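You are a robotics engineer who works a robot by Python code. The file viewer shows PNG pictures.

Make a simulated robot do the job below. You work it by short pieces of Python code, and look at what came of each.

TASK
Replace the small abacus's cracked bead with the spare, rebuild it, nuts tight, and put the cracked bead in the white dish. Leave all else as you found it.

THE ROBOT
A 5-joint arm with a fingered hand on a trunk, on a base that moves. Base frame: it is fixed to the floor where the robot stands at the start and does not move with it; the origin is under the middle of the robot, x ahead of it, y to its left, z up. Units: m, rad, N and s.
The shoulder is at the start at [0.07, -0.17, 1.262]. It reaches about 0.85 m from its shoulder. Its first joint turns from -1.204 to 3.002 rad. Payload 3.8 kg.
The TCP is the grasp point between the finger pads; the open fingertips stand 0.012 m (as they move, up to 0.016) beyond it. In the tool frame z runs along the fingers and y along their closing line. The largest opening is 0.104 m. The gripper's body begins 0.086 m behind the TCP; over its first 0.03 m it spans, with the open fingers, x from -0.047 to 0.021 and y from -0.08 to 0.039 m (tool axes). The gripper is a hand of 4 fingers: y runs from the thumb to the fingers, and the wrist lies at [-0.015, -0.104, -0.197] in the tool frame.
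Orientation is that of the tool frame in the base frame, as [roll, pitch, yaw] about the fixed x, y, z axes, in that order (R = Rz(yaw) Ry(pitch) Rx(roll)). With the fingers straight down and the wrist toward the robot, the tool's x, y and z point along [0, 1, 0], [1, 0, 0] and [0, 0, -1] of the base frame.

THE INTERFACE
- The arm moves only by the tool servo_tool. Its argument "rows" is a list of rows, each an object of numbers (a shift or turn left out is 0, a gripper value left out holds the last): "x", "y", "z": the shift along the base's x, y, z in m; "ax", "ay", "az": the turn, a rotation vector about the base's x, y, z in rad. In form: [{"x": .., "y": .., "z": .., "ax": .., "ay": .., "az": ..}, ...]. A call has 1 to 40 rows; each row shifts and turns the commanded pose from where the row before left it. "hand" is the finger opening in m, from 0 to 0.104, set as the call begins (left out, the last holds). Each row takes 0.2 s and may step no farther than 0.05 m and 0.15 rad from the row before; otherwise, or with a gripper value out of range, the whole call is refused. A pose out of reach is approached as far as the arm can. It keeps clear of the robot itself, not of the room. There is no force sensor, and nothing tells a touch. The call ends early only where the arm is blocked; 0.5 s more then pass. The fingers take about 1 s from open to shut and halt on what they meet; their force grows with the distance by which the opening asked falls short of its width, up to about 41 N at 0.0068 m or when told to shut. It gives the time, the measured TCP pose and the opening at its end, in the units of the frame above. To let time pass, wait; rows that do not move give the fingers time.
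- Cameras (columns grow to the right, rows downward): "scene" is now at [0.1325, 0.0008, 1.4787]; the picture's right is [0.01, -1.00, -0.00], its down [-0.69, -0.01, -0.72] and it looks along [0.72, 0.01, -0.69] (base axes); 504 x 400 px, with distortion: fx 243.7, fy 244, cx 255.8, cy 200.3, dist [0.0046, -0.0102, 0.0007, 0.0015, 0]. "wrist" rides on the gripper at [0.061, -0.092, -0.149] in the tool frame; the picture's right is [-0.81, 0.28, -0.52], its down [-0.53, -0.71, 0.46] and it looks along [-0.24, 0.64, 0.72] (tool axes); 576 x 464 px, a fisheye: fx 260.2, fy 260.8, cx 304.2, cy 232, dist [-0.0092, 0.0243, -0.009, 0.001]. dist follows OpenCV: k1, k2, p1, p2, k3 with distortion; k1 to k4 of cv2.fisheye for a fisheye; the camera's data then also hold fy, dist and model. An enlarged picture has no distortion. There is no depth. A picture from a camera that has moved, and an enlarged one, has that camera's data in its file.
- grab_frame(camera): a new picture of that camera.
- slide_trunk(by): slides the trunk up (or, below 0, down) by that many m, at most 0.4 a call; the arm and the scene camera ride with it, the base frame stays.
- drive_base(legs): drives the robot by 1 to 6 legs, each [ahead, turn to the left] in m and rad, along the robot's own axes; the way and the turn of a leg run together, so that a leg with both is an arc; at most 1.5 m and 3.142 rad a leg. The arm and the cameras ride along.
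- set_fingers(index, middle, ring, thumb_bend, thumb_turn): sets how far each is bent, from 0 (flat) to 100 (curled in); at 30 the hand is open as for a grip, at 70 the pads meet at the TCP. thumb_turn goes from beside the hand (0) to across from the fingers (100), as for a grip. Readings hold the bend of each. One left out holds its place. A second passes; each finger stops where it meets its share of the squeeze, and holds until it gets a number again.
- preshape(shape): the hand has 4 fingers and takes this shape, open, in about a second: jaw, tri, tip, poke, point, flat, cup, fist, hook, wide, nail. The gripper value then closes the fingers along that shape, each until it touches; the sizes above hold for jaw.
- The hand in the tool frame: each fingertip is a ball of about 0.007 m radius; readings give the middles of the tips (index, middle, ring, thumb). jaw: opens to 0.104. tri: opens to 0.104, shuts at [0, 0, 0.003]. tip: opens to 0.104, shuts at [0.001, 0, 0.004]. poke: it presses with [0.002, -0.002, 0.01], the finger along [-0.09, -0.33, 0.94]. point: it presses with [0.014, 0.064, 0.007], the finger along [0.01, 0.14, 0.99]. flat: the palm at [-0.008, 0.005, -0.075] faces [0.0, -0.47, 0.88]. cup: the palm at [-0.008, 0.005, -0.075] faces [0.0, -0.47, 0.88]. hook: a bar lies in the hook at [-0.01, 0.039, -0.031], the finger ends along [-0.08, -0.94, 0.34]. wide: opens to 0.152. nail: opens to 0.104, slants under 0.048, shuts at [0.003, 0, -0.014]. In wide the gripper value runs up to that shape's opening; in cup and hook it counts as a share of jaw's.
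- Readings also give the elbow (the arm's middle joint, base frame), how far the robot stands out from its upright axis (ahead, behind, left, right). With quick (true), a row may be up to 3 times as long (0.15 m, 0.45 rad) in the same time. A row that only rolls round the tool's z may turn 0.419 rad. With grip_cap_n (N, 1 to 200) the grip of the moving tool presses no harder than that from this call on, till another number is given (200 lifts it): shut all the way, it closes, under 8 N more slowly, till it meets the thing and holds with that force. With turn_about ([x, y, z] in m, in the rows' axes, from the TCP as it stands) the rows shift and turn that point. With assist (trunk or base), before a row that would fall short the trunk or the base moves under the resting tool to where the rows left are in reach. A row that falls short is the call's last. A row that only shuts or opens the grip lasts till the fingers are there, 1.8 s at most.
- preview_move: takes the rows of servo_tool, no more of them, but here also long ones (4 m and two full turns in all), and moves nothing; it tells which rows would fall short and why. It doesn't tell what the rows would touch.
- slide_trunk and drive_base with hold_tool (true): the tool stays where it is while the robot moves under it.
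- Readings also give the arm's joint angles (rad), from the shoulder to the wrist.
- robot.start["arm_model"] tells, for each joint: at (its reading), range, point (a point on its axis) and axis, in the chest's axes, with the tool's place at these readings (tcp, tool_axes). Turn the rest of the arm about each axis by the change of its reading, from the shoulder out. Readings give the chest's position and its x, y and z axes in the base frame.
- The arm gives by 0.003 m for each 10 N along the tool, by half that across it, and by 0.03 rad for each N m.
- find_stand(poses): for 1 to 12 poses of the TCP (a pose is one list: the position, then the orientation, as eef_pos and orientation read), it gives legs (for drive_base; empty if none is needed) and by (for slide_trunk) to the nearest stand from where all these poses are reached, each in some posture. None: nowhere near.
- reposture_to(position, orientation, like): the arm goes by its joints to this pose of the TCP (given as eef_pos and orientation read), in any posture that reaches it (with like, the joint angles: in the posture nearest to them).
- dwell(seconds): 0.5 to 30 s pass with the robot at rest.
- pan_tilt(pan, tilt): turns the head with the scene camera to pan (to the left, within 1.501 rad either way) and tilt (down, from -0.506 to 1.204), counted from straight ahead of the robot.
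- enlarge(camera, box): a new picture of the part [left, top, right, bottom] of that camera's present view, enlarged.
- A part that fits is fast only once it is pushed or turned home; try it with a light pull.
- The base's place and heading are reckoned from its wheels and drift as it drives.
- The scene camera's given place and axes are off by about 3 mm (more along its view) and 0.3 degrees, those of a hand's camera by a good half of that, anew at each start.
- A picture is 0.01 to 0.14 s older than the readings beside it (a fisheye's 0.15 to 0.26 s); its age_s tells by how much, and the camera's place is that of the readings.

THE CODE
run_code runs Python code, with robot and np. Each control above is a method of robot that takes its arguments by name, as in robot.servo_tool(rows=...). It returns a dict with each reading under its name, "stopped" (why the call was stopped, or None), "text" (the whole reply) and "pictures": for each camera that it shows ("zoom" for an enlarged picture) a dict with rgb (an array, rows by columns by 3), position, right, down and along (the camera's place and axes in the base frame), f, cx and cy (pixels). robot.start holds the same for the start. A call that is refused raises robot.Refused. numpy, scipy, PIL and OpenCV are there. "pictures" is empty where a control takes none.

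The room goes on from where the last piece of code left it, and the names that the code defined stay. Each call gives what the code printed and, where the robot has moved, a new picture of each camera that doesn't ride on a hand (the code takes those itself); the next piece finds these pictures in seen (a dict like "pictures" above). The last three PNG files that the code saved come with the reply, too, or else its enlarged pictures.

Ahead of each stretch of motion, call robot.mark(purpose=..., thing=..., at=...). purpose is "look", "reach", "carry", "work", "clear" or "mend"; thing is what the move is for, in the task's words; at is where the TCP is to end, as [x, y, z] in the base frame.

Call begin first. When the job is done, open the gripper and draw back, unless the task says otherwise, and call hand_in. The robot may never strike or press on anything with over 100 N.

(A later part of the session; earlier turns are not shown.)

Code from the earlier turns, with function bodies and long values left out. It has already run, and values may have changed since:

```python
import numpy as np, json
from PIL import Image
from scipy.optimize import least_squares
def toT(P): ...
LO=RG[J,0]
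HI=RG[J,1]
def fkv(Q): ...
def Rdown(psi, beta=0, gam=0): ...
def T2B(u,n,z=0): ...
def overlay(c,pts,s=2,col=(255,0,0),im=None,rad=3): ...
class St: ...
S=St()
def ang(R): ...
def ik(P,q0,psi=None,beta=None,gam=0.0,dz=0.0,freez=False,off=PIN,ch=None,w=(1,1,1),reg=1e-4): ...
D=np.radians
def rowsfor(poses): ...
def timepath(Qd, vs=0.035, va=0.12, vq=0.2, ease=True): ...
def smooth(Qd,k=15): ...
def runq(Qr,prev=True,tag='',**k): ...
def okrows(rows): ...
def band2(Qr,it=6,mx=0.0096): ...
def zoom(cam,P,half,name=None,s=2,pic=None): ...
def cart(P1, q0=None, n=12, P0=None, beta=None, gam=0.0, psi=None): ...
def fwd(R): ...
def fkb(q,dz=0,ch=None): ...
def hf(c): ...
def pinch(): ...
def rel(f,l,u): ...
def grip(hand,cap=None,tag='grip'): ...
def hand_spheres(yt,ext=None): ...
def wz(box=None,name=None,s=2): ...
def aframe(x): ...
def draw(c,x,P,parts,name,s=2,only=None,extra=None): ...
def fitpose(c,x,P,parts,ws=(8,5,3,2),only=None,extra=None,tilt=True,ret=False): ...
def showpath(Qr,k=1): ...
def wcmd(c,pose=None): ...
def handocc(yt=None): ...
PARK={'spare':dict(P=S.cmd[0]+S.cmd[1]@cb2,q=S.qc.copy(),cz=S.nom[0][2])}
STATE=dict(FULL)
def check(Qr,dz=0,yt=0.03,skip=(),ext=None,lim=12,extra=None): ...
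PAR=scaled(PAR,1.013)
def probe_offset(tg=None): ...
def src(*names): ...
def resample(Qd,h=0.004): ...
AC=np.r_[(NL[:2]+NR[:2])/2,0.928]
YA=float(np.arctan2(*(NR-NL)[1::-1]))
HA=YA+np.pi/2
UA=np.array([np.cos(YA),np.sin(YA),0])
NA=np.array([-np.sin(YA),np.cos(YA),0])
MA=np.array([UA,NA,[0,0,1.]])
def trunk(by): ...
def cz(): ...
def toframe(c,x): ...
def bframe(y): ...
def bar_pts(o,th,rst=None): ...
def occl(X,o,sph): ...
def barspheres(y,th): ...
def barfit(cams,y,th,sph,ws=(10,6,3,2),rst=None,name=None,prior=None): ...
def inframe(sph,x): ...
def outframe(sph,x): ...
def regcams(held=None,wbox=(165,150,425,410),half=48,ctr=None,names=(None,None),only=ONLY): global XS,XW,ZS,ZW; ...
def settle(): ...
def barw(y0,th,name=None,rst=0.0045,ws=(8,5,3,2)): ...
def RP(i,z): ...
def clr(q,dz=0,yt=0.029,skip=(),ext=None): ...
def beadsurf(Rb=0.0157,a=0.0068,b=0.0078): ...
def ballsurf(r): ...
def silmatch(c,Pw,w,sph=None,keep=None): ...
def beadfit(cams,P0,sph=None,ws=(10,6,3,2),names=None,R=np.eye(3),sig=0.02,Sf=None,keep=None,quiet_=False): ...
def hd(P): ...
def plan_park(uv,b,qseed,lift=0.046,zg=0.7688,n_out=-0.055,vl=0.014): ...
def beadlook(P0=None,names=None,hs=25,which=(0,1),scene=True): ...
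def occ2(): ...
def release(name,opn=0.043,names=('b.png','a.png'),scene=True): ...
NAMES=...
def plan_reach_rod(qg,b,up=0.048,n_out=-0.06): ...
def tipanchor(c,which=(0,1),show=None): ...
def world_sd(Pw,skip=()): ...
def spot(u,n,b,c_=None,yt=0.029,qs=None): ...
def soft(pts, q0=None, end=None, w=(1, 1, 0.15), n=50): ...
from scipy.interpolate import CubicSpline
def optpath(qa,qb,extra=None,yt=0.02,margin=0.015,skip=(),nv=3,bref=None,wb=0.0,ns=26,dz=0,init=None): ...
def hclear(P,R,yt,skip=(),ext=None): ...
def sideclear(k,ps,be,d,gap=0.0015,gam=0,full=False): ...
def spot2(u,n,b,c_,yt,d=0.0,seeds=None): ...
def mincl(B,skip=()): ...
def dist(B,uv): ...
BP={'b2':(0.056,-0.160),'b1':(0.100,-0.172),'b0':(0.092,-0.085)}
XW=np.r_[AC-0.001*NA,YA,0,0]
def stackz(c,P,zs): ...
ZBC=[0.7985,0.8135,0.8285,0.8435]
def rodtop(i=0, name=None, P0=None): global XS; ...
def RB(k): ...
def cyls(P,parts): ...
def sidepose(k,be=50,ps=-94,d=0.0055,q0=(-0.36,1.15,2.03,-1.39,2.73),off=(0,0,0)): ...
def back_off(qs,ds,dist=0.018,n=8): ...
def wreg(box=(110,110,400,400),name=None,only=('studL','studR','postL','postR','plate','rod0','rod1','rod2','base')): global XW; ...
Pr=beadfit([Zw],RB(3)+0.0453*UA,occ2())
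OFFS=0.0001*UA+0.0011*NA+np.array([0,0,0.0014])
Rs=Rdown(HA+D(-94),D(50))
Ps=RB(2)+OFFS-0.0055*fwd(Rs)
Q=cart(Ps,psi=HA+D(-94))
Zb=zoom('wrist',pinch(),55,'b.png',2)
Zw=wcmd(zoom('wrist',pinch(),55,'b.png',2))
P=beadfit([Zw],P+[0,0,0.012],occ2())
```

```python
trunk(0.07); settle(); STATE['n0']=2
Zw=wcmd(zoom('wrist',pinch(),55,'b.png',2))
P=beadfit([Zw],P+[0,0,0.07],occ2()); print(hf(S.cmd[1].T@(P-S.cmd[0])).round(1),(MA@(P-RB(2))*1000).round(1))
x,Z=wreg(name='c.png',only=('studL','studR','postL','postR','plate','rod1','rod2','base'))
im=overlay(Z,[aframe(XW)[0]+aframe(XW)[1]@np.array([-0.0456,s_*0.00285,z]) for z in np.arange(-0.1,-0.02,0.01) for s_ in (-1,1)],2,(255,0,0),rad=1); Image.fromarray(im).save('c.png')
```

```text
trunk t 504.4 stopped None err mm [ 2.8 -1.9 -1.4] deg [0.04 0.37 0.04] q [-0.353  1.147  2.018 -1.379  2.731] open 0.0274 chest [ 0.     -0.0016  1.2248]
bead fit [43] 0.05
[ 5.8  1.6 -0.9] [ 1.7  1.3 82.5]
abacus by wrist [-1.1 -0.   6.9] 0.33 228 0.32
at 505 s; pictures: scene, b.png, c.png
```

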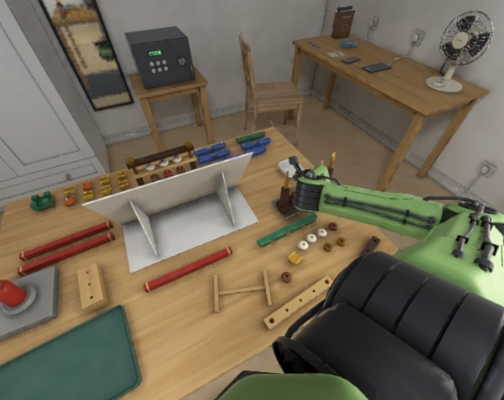

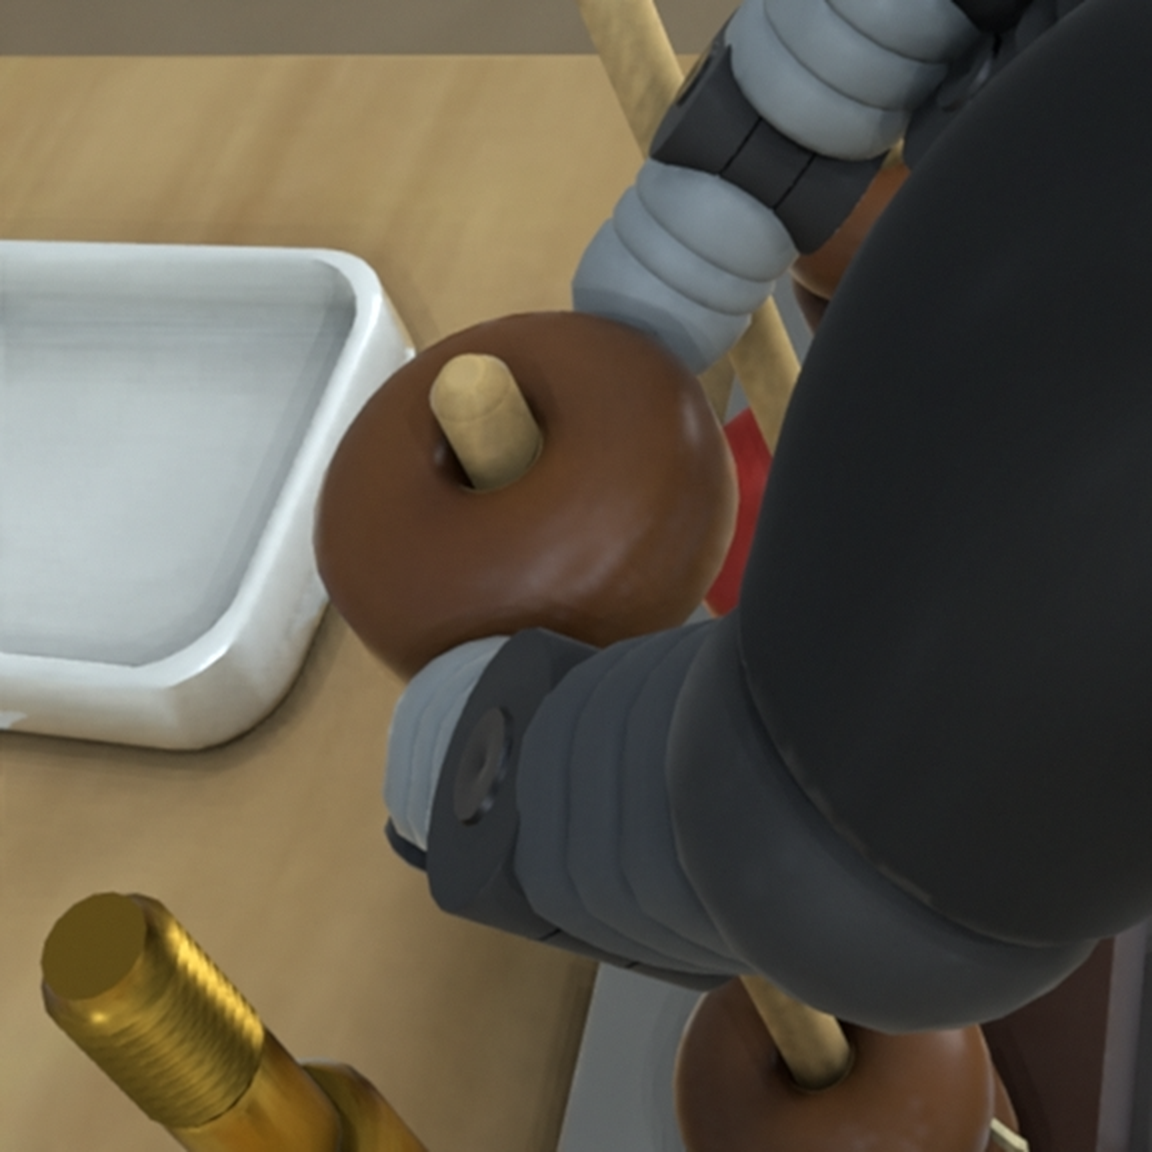

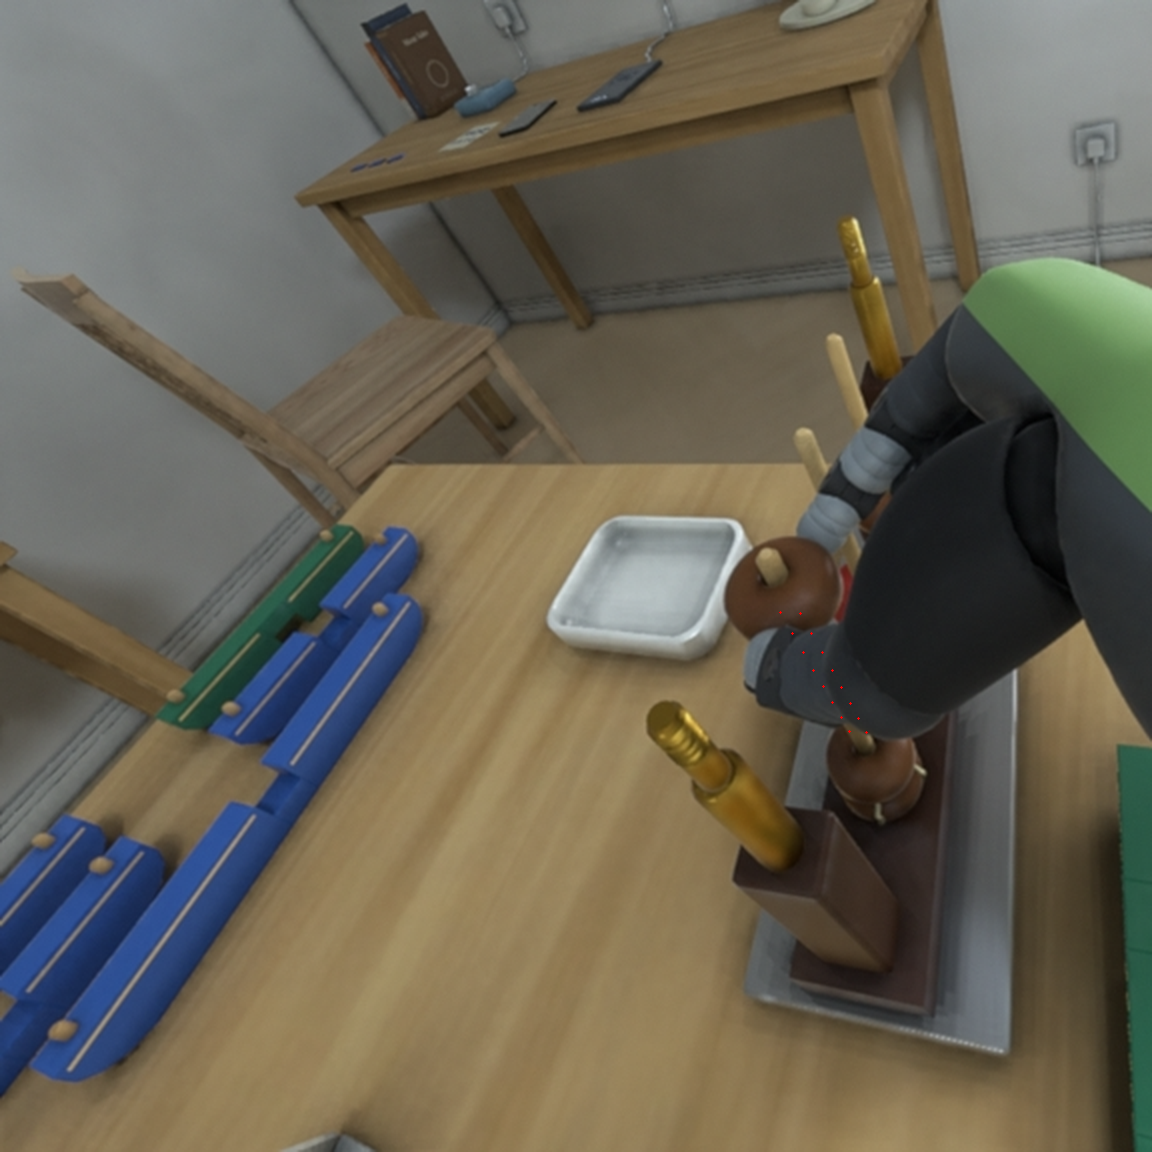

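```python
trunk(0.031)
XW=np.r_[AC,YA,0,0]
def beadT(P):
    return np.c_[(P+np.array([[0.009*np.cos(a),0.009*np.sin(a),0] for a in np.linspace(0,6.28,9)[:-1]])-S.cmd[0])@S.cmd[1],np.full(8,0.007)]
def plan_side_park(name,d=0.0055,zg=0.7695):
    b=ang(S.cmd[1])[1]; ex=beadT(pinch()+d*fwd(S.cmd[1]))
    sp=spot2(*BP[name],b,cz(),0.026,d); print([(p,q.round(2),mincl(B)) for p,q,B in sp])
    qg=sp[0][1]; Pg=T2B(*BP[name],zg)-d*fwd(fkb(qg)[1]); qg,_,e=ik(Pg,qg,beta=b)
    Qb=cart(Pg+[0,0,0.02],q0=qg,beta=b+D(2))[::-1]
    Qm=optpath(S.qc,Qb[0],ex,0.02,margin=0.022,bref=b,wb=0.05)
    Q=smooth(resample(np.r_[Qm,Qb]),8); Qr=timepath(Q,vs=0.028,va=0.10,vq=0.14); showpath(Qr,3); check(Q[::2],yt=0.02,extra=ex,lim=15); print(okrows(rowsfor([fkb(q) for q in Qr]))[0])
    return Qr
Qr=plan_side_park('b2')
Zw=wcmd(zoom('wrist',pinch(),55,'b.png',2))
P=beadfit([Zw],pinch()+0.0055*fwd(S.cmd[1]),occ2()); print(hf(S.cmd[1].T@(P-S.cmd[0])).round(1))
```

```text
trunk t 505.9 stopped None err mm [ 2.5 -0.8 -3.1] deg [0.05 0.03 0.1 ] q [-0.356  1.154  2.023 -1.384  2.737] open 0.0274 chest [0.0017 0.0001 1.2547]
[(-36, array([-0.54,  0.99,  0.75,  0.83,  2.1 ]), (28.5, 'p_top'))]
[-0.039 -0.006  0.946] [-94.  48.  -2.] [-0.34  1.15  2.03 -1.43  2.69]
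[-0.015 -0.029  0.953] [-94.  37. -14.] [-0.31  1.16  2.04 -1.62  2.42]
[ 0.015 -0.056  0.893] [-86.  25. -17.] [-0.42  1.15  1.92 -1.47  2.3 ]
[ 0.048 -0.069  0.831] [-77.  22. -14.] [-0.55  1.17  1.72 -1.09  2.31]
[ 0.076 -0.063  0.81 ] [-68.  24.  -9.] [-0.63  1.23  1.53 -0.69  2.35]
[ 0.092 -0.059  0.806] [-58.  29.  -5.] [-0.65  1.25  1.33 -0.28  2.37]
[ 0.095 -0.077  0.801] [-49.  35.  -0.] [-0.64  1.22  1.13  0.13  2.32]
[ 0.084 -0.115  0.794] [-40.  43.   2.] [-0.6   1.13  0.92  0.53  2.23]
[ 0.061 -0.163  0.782] [-33.  51.  -0.] [-0.55  1.02  0.73  0.88  2.12]
[ 0.061 -0.163  0.769] [-35.  50.  -0.] [-0.54  1.    0.75  0.83  2.1 ]
clearance {'rod0': (11.2, 0), 'pin-1': (11.9, 0), 'table': (2.0, 274)} of 275
True
bead fit [46] 0.06
[ 6.1  1.6 -1. ]
at 506 s; pictures: scene, b.png
```

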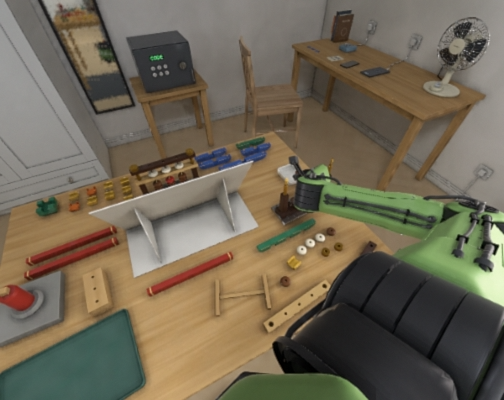

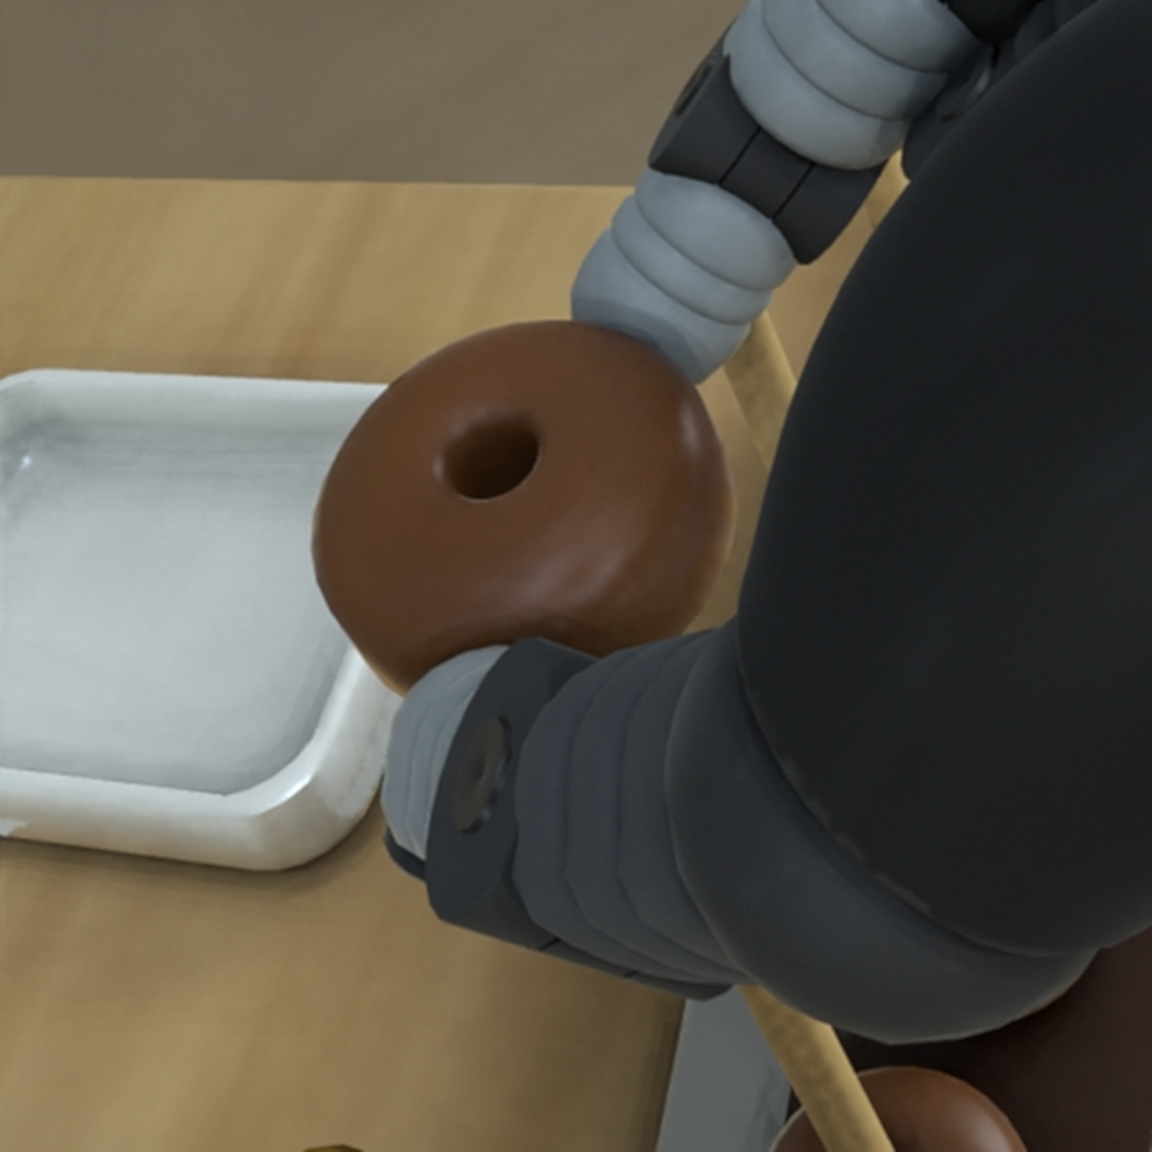

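```python
def optpath(qa,qb,extra=None,yt=0.02,margin=0.015,skip=(),nv=3,bref=None,wb=0.0,ns=26,dz=0,init=None,wp=9,wr=1.0,wq=0.6):
    tk=np.linspace(0,1,nv+2); ts=np.linspace(0,1,ns); base=qa+np.outer(tk,qb-qa) if init is None else np.array([qa,*init,qb])
    Sp=hand_spheres(yt)[::2,:4]; Sp=Sp if extra is None else np.r_[Sp,extra]
    def cl(Qs):
        p,R,_,_=fkv(Qs); cp,cR=S.nom; p=cp+p@cR.T+[0,0,dz]; R=cR@R
        X=(p[:,None]+np.einsum('nij,kj->nki',R,Sp[:,:3])).reshape(-1,3); o=world_sd(X,skip)
        return np.stack([(v.reshape(len(Qs),-1)-Sp[:,3]).min(1) for v in o.values()],1),R,p
    c0=cl(np.array([qa,qb]))[0]; ramp=lambda t:np.minimum(1,t/0.12)[:,None]
    need=np.minimum(np.minimum(c0[0],margin)+(margin-np.minimum(c0[0],margin))*ramp(ts),np.minimum(c0[1],margin)+(margin-np.minimum(c0[1],margin))*ramp(1-ts))
    def mk(x): K=base.copy(); K[1:-1]+=x.reshape(nv,5); return CubicSpline(tk,K,bc_type='natural')
    def f(x):
        Qs=mk(x)(ts); c,R,p=cl(Qs)
        r=[np.maximum(0,need-c).ravel()*60,(np.diff(Qs,axis=0)*[1,1,1,0.6,0.4]).ravel()*wq,np.diff(Qs,2,axis=0).ravel()*3,np.maximum(0,LO+0.05-Qs).ravel()*10,np.maximum(0,Qs-HI+0.05).ravel()*10,
           np.diff(p,axis=0).ravel()*wp,np.diff(p,2,axis=0).ravel()*wp*2,np.diff(R,axis=0).ravel()*wr]
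        if wb: r+=[wb*(np.arctan2(R[:,2,0],-R[:,2,2])-bref),wb*R[:,2,1]]
        return np.concatenate(r)
    s_=least_squares(f,np.zeros(nv*5),max_nfev=30); return mk(s_.x)(np.linspace(0,1,60))
Qr=plan_side_park('b2')
```

```text
[(-36, array([-0.54,  0.99,  0.75,  0.83,  2.1 ]), (28.5, 'p_top'))]
[-0.04  -0.01   0.948] [-94.  49.  -3.] [-0.38  1.19  2.05 -1.42  2.73]
[-0.02 -0.04  0.93] [-86.  38. -13.] [-0.59  1.37  2.06 -1.4   2.71]
[ 0.007 -0.055  0.858] [-73.  29. -10.] [-0.74  1.39  1.85 -1.02  2.66]
[ 0.025 -0.062  0.817] [-63.  28.  -2.] [-0.78  1.37  1.64 -0.6   2.59]
[ 0.039 -0.073  0.798] [-54.  32.   4.] [-0.77  1.31  1.42 -0.18  2.5 ]
[ 0.055 -0.095  0.793] [-45.  39.   6.] [-0.71  1.23  1.17  0.24  2.38]
[ 0.064 -0.133  0.791] [-36.  47.   4.] [-0.62  1.11  0.9   0.66  2.23]
[ 0.061 -0.163  0.769] [-35.  50.  -0.] [-0.54  1.    0.75  0.83  2.1 ]
[ 0.061 -0.163  0.769] [-35.  50.  -0.] [-0.54  1.    0.75  0.83  2.1 ]
clearance {'rod0': (11.2, 0), 'pin-1': (11.9, 0), 'table': (2.0, 289)} of 290
True
at 506 s; pictures: scene
```

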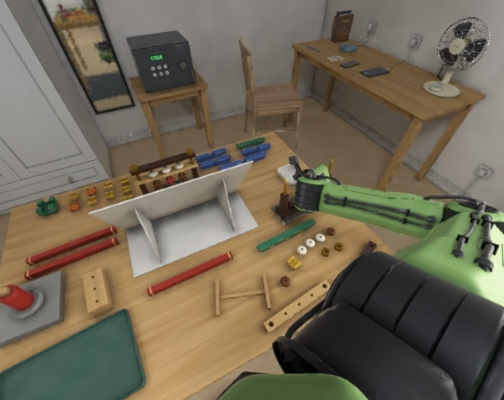

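```python
runq(Qr,tag='park b2'); settle()
P=beadlook(pinch()+0.0055*fwd(S.cmd[1]),names=('b.png','a.png')); print(hf(S.cmd[1].T@(P-S.cmd[0])).round(1),toT(P))
```

```text
park b2 t 510.7 stopped None err mm [1.  1.1 0.4] deg [-0.21 -0.19  0.11] q [-0.539  0.995  0.745  0.831  2.094] open 0.0284 chest [0.0014 0.0003 1.2549]
anchor mrad [4.02 3.03] spacing 0.22 47 0.54
bead fit [31, 54] 0.16
bead from pinch (right,along,up) [-5.2  0.2  0.4]
[5.2 0.2 0.4] [ 0.0563 -0.16    0.7699]
at 511 s; pictures: scene, b.png, a.png
```

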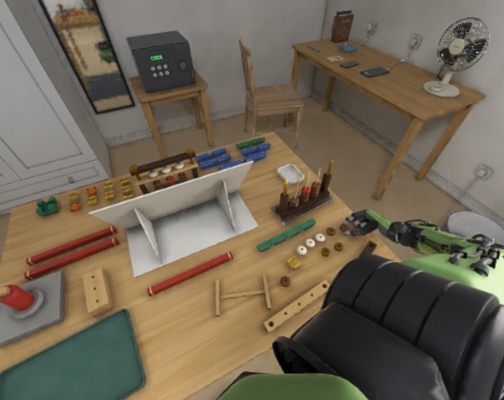

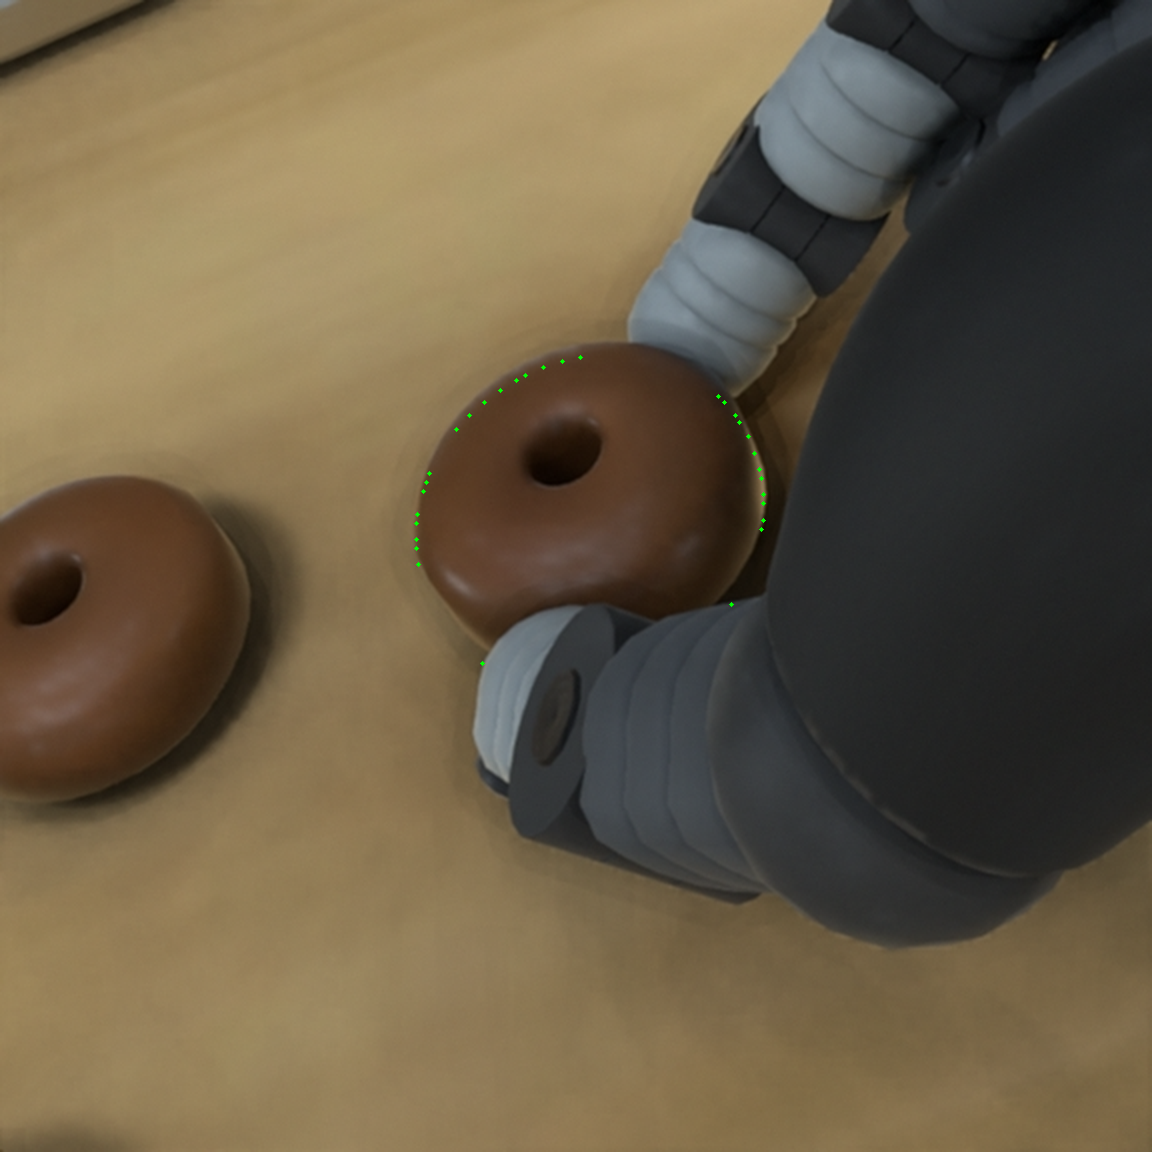

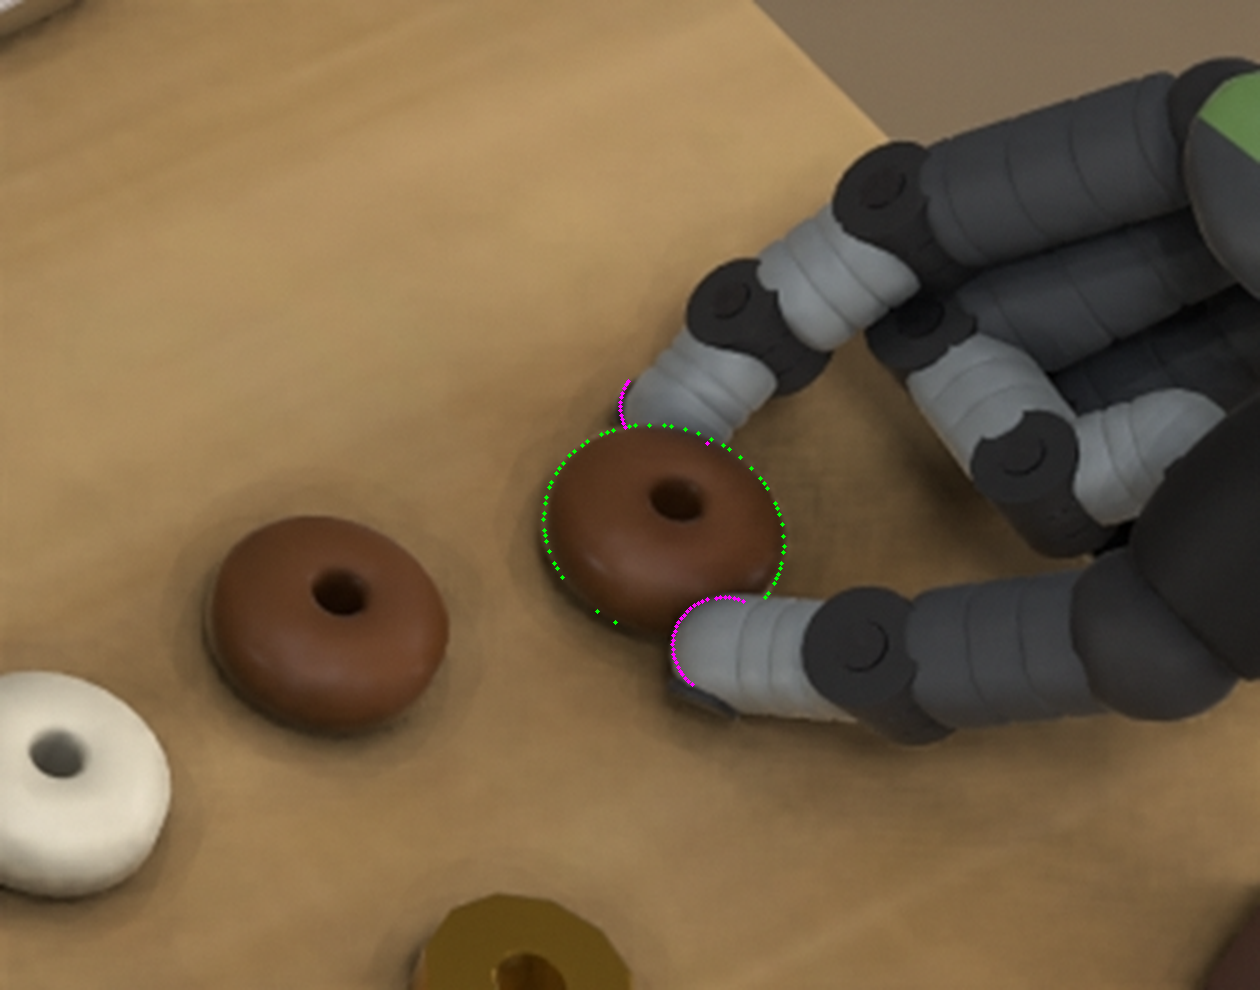

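```python
def release_side(name,opn=0.032):
    robot.mark(purpose='clear',thing=NAMES[name],at=rel(-15,0,20).tolist())
    grip(opn); settle(); P=beadlook(pinch()+0.0053*fwd(S.cmd[1])-[0,0,0.0005],('b.png','a.png')); print(toT(P))
    PARK[name]={'P':P,'q':S.qc.copy(),'cz':cz(),'pin':pinch()}
def plan_side_reach(k):
    qs,ds,e,Ps,Rs=sidepose(k,off=OFFS); Qo=back_off(qs,ds,0.016)
    Qa=cart(rel(-10,0,8),beta=ang(S.cmd[1])[1]+D(2))
    Qm=optpath(Qa[-1],Qo[-1],None,0.024,margin=0.022)
    Q=smooth(resample(np.r_[Qa,Qm]),8); Qr=timepath(Q,vs=0.035,va=0.12,vq=0.16); showpath(Qr,3); check(Q[::2],yt=0.0235,lim=15); print(okrows(rowsfor([fkb(q) for q in Qr]))[0])
    for d_ in np.linspace(0,ds,4): print(round(d_,3),clr(Qo[-1],d_,0.0235))
    print(clr(qs,ds,0.023,skip=('stack0',)))
    return Qr,ds,Ps
release_side('b2')
Qr,ds,Ps=plan_side_reach(1)
```

```text
grip t 511.9 stopped None err mm [1.5 0.6 0.3] deg [-0.22 -0.07 -0.04] q [-0.541  0.995  0.745  0.827  2.094] open 0.0314 chest [0.0013 0.0002 1.2549]
[[0.0001, 0.0226, 0.0051], [0.0007, -0.0204, 0.0023]] [58.0, 100.0, 100.0, 59.0, 100.0]
anchor mrad [4.31 2.78] spacing 0.17 53 0.46
bead fit [41, 53] 0.12
bead from pinch (right,along,up) [-5.5  0.9 -0.5]
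[ 0.0565 -0.1593  0.769 ]
[ 0.069 -0.168  0.779] [-35.  52.   1.] [-0.53  1.    0.69  0.9   2.14]
[ 0.056 -0.12   0.809] [-43.  47.  16.] [-0.76  1.25  1.06  0.51  2.57]
[ 0.035 -0.079  0.806] [-57.  41.  16.] [-0.82  1.35  1.34  0.05  2.78]
[ 0.015 -0.056  0.817] [-69.  39.  10.] [-0.8   1.37  1.58 -0.41  2.89]
[-0.011 -0.046  0.851] [-81.  42.   4.] [-0.74  1.35  1.83 -0.88  2.95]
[-0.04  -0.023  0.928] [-92.  49.   0.] [-0.51  1.26  2.05 -1.33  2.89]
[-0.044 -0.019  0.942] [-94.  51.  -0.] [-0.46  1.24  2.07 -1.39  2.87]
clearance {'table': (0.7, 0), 'p_b2': (1.0, 0)} of 276
True
0.0 {'pin-1': 16.9, 'rod0': 25.2, 'rod1': 26.3}
-0.042 {'studL': 16.0, 'pin-1': 20.4, 'rod0': 20.8}
-0.085 {'postL': 7.5, 'stack1': 10.6, 'studL': 18.5}
-0.127 {'postL': 7.5, 'stack0': 8.0, 'stack1': 9.1}
{'stack1': -2.1, 'postL': -1.6, 'rod1': 10.8}
at 512 s; pictures: scene, b.png, a.png
```

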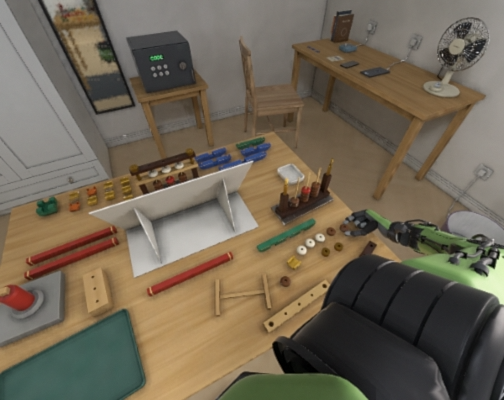

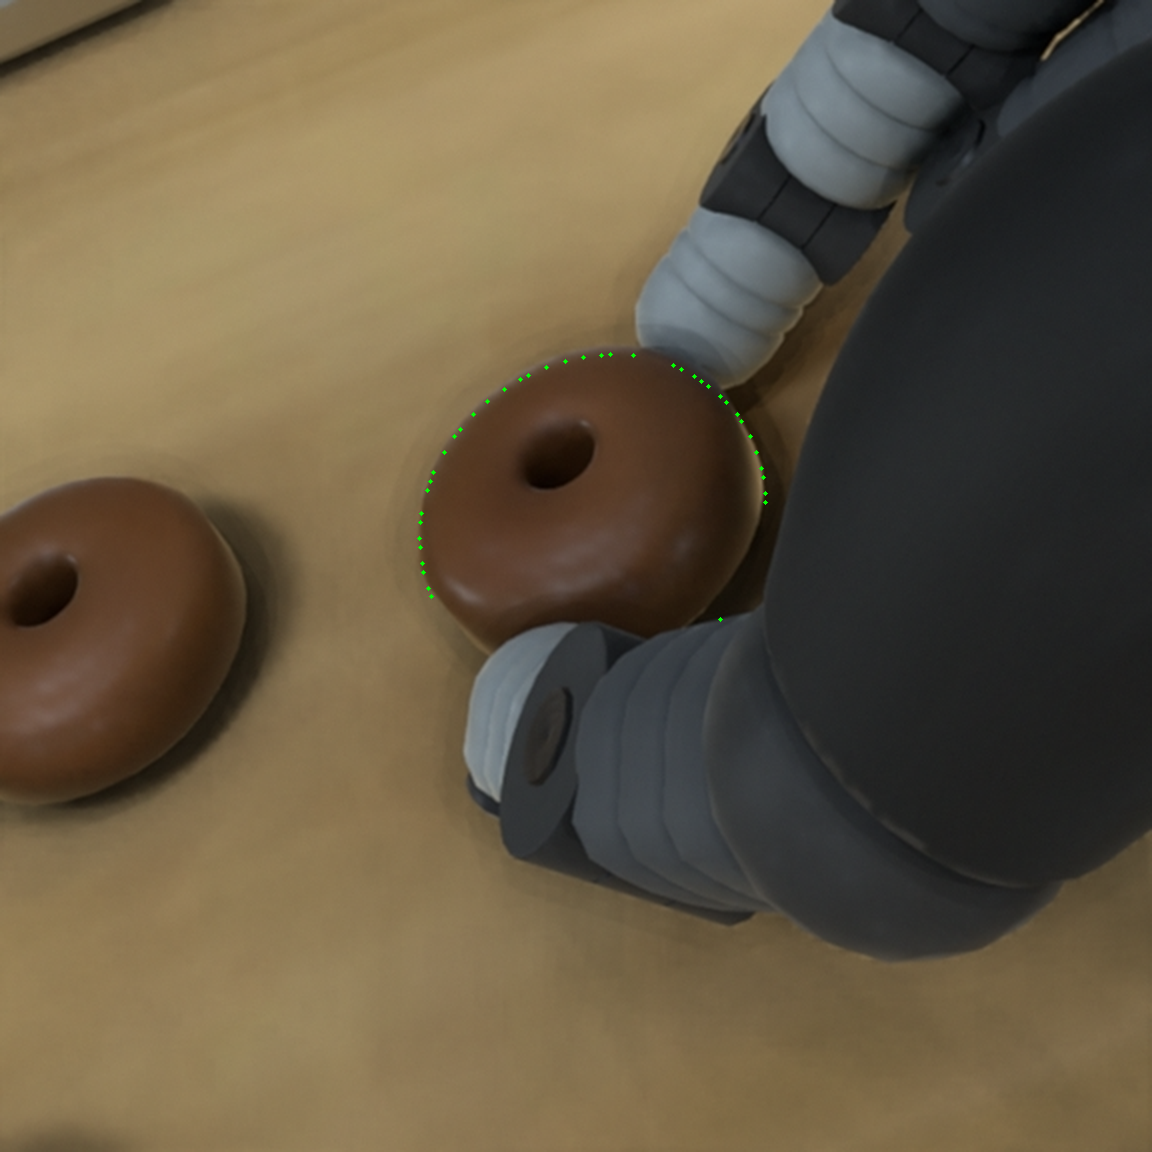

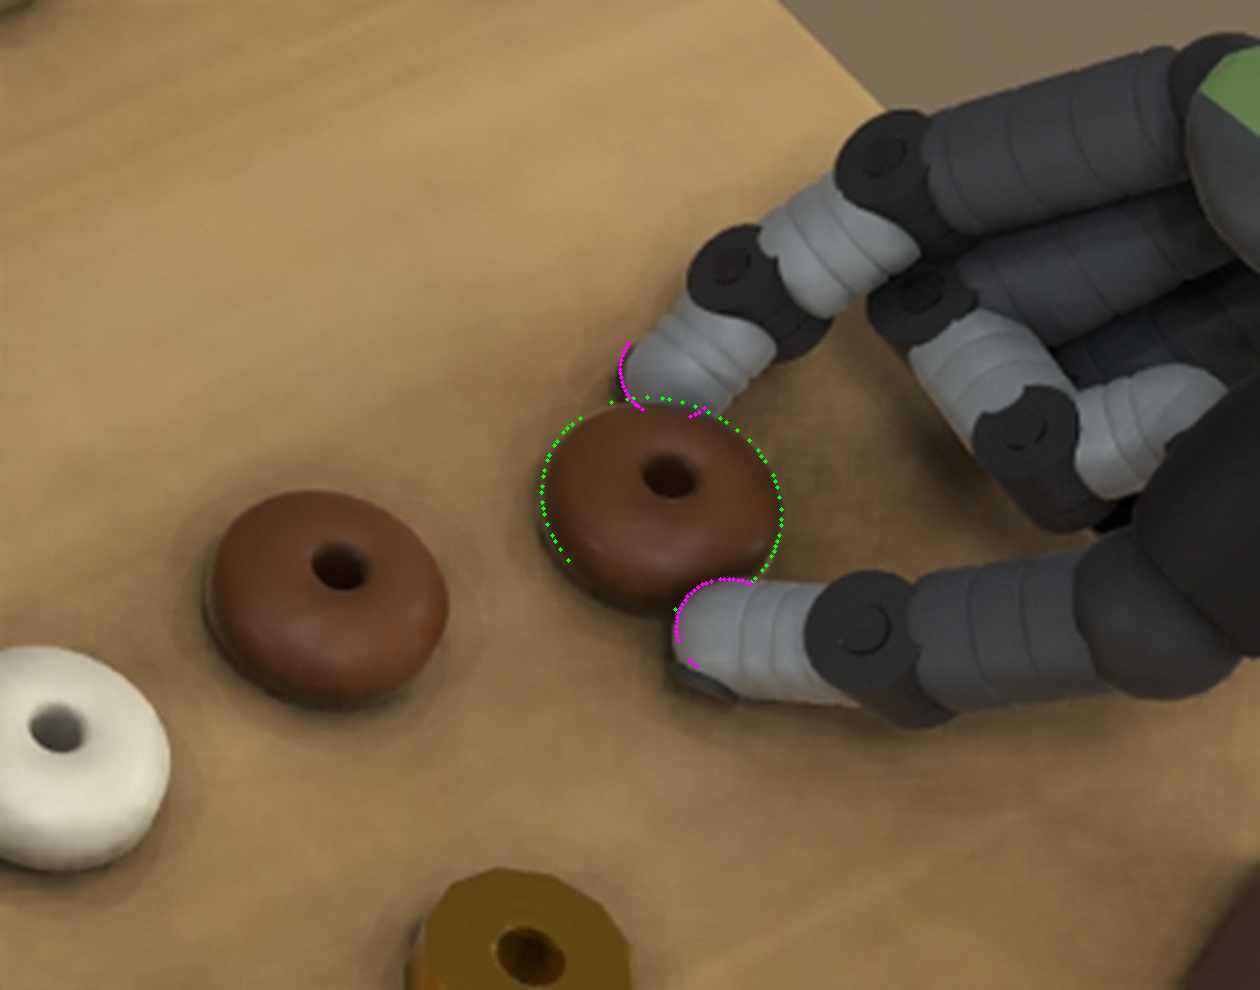

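```python
def side_reach(k,thing,opn=None):
    qs,ds,e,Ps,Rs=sidepose(k,off=OFFS); Qo=back_off(qs,ds,0.016)
    Qa=cart(rel(-10,0,12),beta=ang(S.cmd[1])[1]+D(2))
    Qm=optpath(Qa[-1],Qo[-1],None,0.024,margin=0.024)
    Q=smooth(resample(Qm),8); Qr=timepath(Q,vs=0.035,va=0.12,vq=0.16); check(np.r_[Qa,Q[::2]],yt=0.0245,lim=15)
    Qra=([S.qc] if opn else [])+timepath(Qa,vs=0.016)
    assert okrows(rowsfor([fkb(q) for q in Qra+Qr]))[0]
    runq(Qra,tag='back off',**({'hand':opn} if opn else {}))
    robot.mark(purpose='reach',thing=thing,at=Ps.tolist())
    runq(Qr,tag='before',hand=0.031)
    trunk(ds); settle(); print(S.tips[[0,3]].tolist(),S.r['bend'])
    Zw=wcmd(zoom('wrist',RB(k),75)); P=beadfit([Zw],RB(k)+OFFS,occ2(),names=('b.png',)); print('bead from nominal',(MA@(P-RB(k))*1000).round(1))
    return P,Ps
P,Ps=side_reach(1,'third brown bead',0.038)
```

```text
clearance {'table': (0.7, 0), 'p_b2': (2.0, 0)} of 278
back off t 514.0 stopped None err mm [ 1.6 -0.3 -0.5] deg [-0.46  0.16 -0.02] q [-0.532  1.007  0.688  0.908  2.122] open 0.0402 chest [0.0013 0.0002 1.2549]
PREVIEW would fall short: row 5, 7, 8, 9, 10, 11, 12, 13, 14, 15, 16 (row 5: the arm can't take that pose from this posture; short by 0.01 m and 0.035 rad; another posture of the arm reaches the last pose; with assist the robot looks for a place from which the rows are in reach)
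fingertips at the last pose, as now bent (base frame): [[0.699, -0.037, 0.94], [0.644, -0.039, 0.966], [0.629, -0.046, 0.959], [0.668, 0.006, 0.941]]
Traceback (most recent call last):
  File "code174", line 14, in <module>
    P,Ps=side_reach(1,'third brown bead',0.038)
         ~~~~~~~~~~^^^^^^^^^^^^^^^^^^^^^^^^^^^^
  File "code174", line 10, in side_reach
    runq(Qr,tag='before',hand=0.031)
    ~~~~^^^^^^^^^^^^^^^^^^^^^^^^^^^^
  File "code34", line 33, in runq
    if not t.startswith('every row'): print('PREVIEW',t[:500]); raise RuntimeError('preview')
                                                                ^^^^^^^^^^^^^^^^^^^^^^^^^^^^^
RuntimeError: preview
at 514 s; pictures: scene
```

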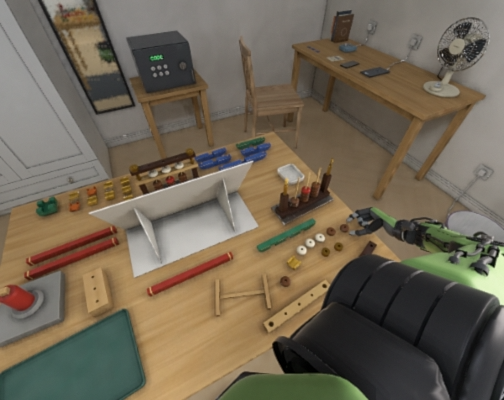

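```python
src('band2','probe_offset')
qs,ds,e,Ps,Rs=sidepose(1,off=OFFS); Qo=back_off(qs,ds,0.016)
Qm=optpath(S.qc,Qo[-1],None,0.024,margin=0.024); Q=smooth(resample(Qm),8)
for vs,va,vq in ((0.035,0.12,0.16),(0.028,0.10,0.13),(0.022,0.08,0.1)):
    Qr=timepath(Q,vs=vs,va=va,vq=vq); print(len(Qr),okrows(rowsfor([fkb(q) for q in Qr]))[1][:150])
showpath(Qr,2)
b_=band2([S.qc]); print(b_)
```

```text
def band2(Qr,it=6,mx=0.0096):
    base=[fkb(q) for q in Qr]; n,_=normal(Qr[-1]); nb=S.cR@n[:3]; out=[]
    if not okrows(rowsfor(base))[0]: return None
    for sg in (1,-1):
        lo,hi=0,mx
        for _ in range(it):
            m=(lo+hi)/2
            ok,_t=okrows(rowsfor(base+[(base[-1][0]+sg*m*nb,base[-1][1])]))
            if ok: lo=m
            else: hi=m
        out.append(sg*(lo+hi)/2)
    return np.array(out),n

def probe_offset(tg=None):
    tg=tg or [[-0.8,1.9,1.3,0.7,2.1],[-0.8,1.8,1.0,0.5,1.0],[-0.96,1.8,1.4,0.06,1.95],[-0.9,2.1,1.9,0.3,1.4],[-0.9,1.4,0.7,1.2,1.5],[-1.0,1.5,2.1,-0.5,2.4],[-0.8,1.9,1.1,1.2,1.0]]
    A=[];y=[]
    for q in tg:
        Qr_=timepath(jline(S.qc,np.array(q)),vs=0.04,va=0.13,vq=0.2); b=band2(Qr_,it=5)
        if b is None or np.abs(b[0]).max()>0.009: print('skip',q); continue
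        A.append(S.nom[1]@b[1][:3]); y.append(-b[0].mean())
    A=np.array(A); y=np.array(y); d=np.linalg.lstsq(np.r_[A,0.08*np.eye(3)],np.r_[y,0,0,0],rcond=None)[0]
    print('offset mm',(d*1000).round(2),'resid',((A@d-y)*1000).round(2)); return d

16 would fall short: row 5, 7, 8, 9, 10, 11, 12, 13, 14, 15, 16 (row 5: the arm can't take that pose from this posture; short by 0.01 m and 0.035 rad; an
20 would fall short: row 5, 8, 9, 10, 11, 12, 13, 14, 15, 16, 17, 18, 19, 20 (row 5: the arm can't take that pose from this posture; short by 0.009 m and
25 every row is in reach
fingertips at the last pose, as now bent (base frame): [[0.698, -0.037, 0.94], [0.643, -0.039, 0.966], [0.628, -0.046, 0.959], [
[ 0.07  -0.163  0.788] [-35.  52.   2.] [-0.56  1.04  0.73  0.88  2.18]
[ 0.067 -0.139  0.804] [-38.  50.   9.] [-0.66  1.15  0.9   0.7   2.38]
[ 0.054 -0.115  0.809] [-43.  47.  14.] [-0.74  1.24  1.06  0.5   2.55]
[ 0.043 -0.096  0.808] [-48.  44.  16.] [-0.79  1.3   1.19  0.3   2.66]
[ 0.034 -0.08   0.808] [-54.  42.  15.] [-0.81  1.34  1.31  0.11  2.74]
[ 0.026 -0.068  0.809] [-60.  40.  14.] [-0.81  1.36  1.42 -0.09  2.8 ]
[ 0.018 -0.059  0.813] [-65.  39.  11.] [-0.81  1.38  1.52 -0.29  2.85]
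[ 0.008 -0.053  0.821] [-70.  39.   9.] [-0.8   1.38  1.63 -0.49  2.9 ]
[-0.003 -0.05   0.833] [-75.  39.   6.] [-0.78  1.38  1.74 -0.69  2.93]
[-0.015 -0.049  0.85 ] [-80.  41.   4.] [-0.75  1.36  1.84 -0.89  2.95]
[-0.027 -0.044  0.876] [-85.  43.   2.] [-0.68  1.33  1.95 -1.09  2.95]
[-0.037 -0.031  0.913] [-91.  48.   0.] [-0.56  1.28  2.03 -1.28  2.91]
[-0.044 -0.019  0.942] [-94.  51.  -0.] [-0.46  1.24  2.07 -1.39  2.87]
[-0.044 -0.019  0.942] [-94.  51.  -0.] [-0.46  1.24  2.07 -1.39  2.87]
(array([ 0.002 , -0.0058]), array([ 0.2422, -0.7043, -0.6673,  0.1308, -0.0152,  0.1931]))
at 514 s; pictures: scene
```

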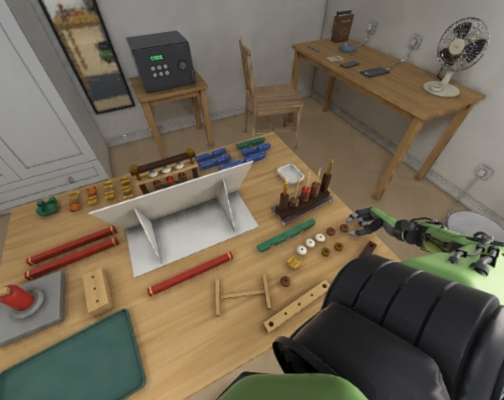

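```python
d=probe_offset()
```

```text
skip [-0.96, 1.8, 1.4, 0.06, 1.95]
skip [-1.0, 1.5, 2.1, -0.5, 2.4]
offset mm [ 1.61 -1.08  0.27] resid [ 0.85  0.3  -0.26 -0.03  0.39]
at 514 s; pictures: scene
```

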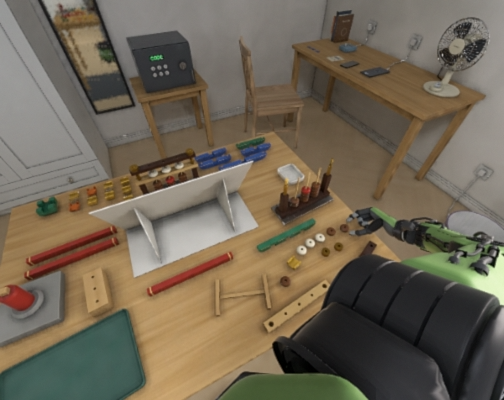

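```python
def rows_ok(Q,opts=((0.03,0.11,0.15),(0.026,0.095,0.12),(0.022,0.08,0.1),(0.017,0.06,0.075))):
    for vs,va,vq in opts:
        Qr=timepath(Q,vs=vs,va=va,vq=vq)
        if okrows(rowsfor([fkb(q) for q in Qr])[:40])[0]: return Qr
    raise RuntimeError('no rows')
check(Q[::2],yt=0.0245,lim=15)
robot.mark(purpose='reach',thing='third brown bead',at=Ps.tolist())
runq(Qr,tag='before',hand=0.031)
trunk(ds); settle(); print(S.tips[[0,3]].tolist(),S.r['bend'])
Zw=wcmd(zoom('wrist',RB(1),75)); P=beadfit([Zw],RB(1)+OFFS,occ2(),names=('b.png',)); print('bead from nominal',(MA@(P-RB(1))*1000).round(1))
x,Z=wreg()
```

```text
clearance {'table': (12.6, 0), 'p_b2': (6.4, 5)} of 265
before t 515.5 stopped None err mm [ -10.6 -143.3 -134.7] deg [ 3.8  13.67 52.43] q [-0.726  1.22   1.025  0.548  2.503] open 0.0331 chest [ 0.0013 -0.0001  1.2549]
  !! out of reach, approached as far as the arm can: row 5 (row 5: the arm can't take that pose from this posture; short by 0.007 m and 0.035 rad)
trunk t 516.8 stopped the arm was blocked; the commanded pose is now the measured one err mm [   3.1 -144.7  -47.6] deg [ 1.31 11.57 51.91] q [-0.702  1.232  1.007  0.527  2.482] open 0.0291 chest [-0.0052  0.0004  1.2038]
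  !! stopped: the arm was blocked; the commanded pose is now the measured one
[[0.0006, 0.0121, 0.0014], [0.0, -0.0256, 0.003]] [69.0, 93.0, 94.0, 57.0, 100.0]
bead fit [0] 0.0
bead from nominal [0.1 1.1 1.4]
abacus by wrist [ 1.   2.4 -2.5] 0.31 88 0.55
at 517 s; pictures: scene, b.png
```

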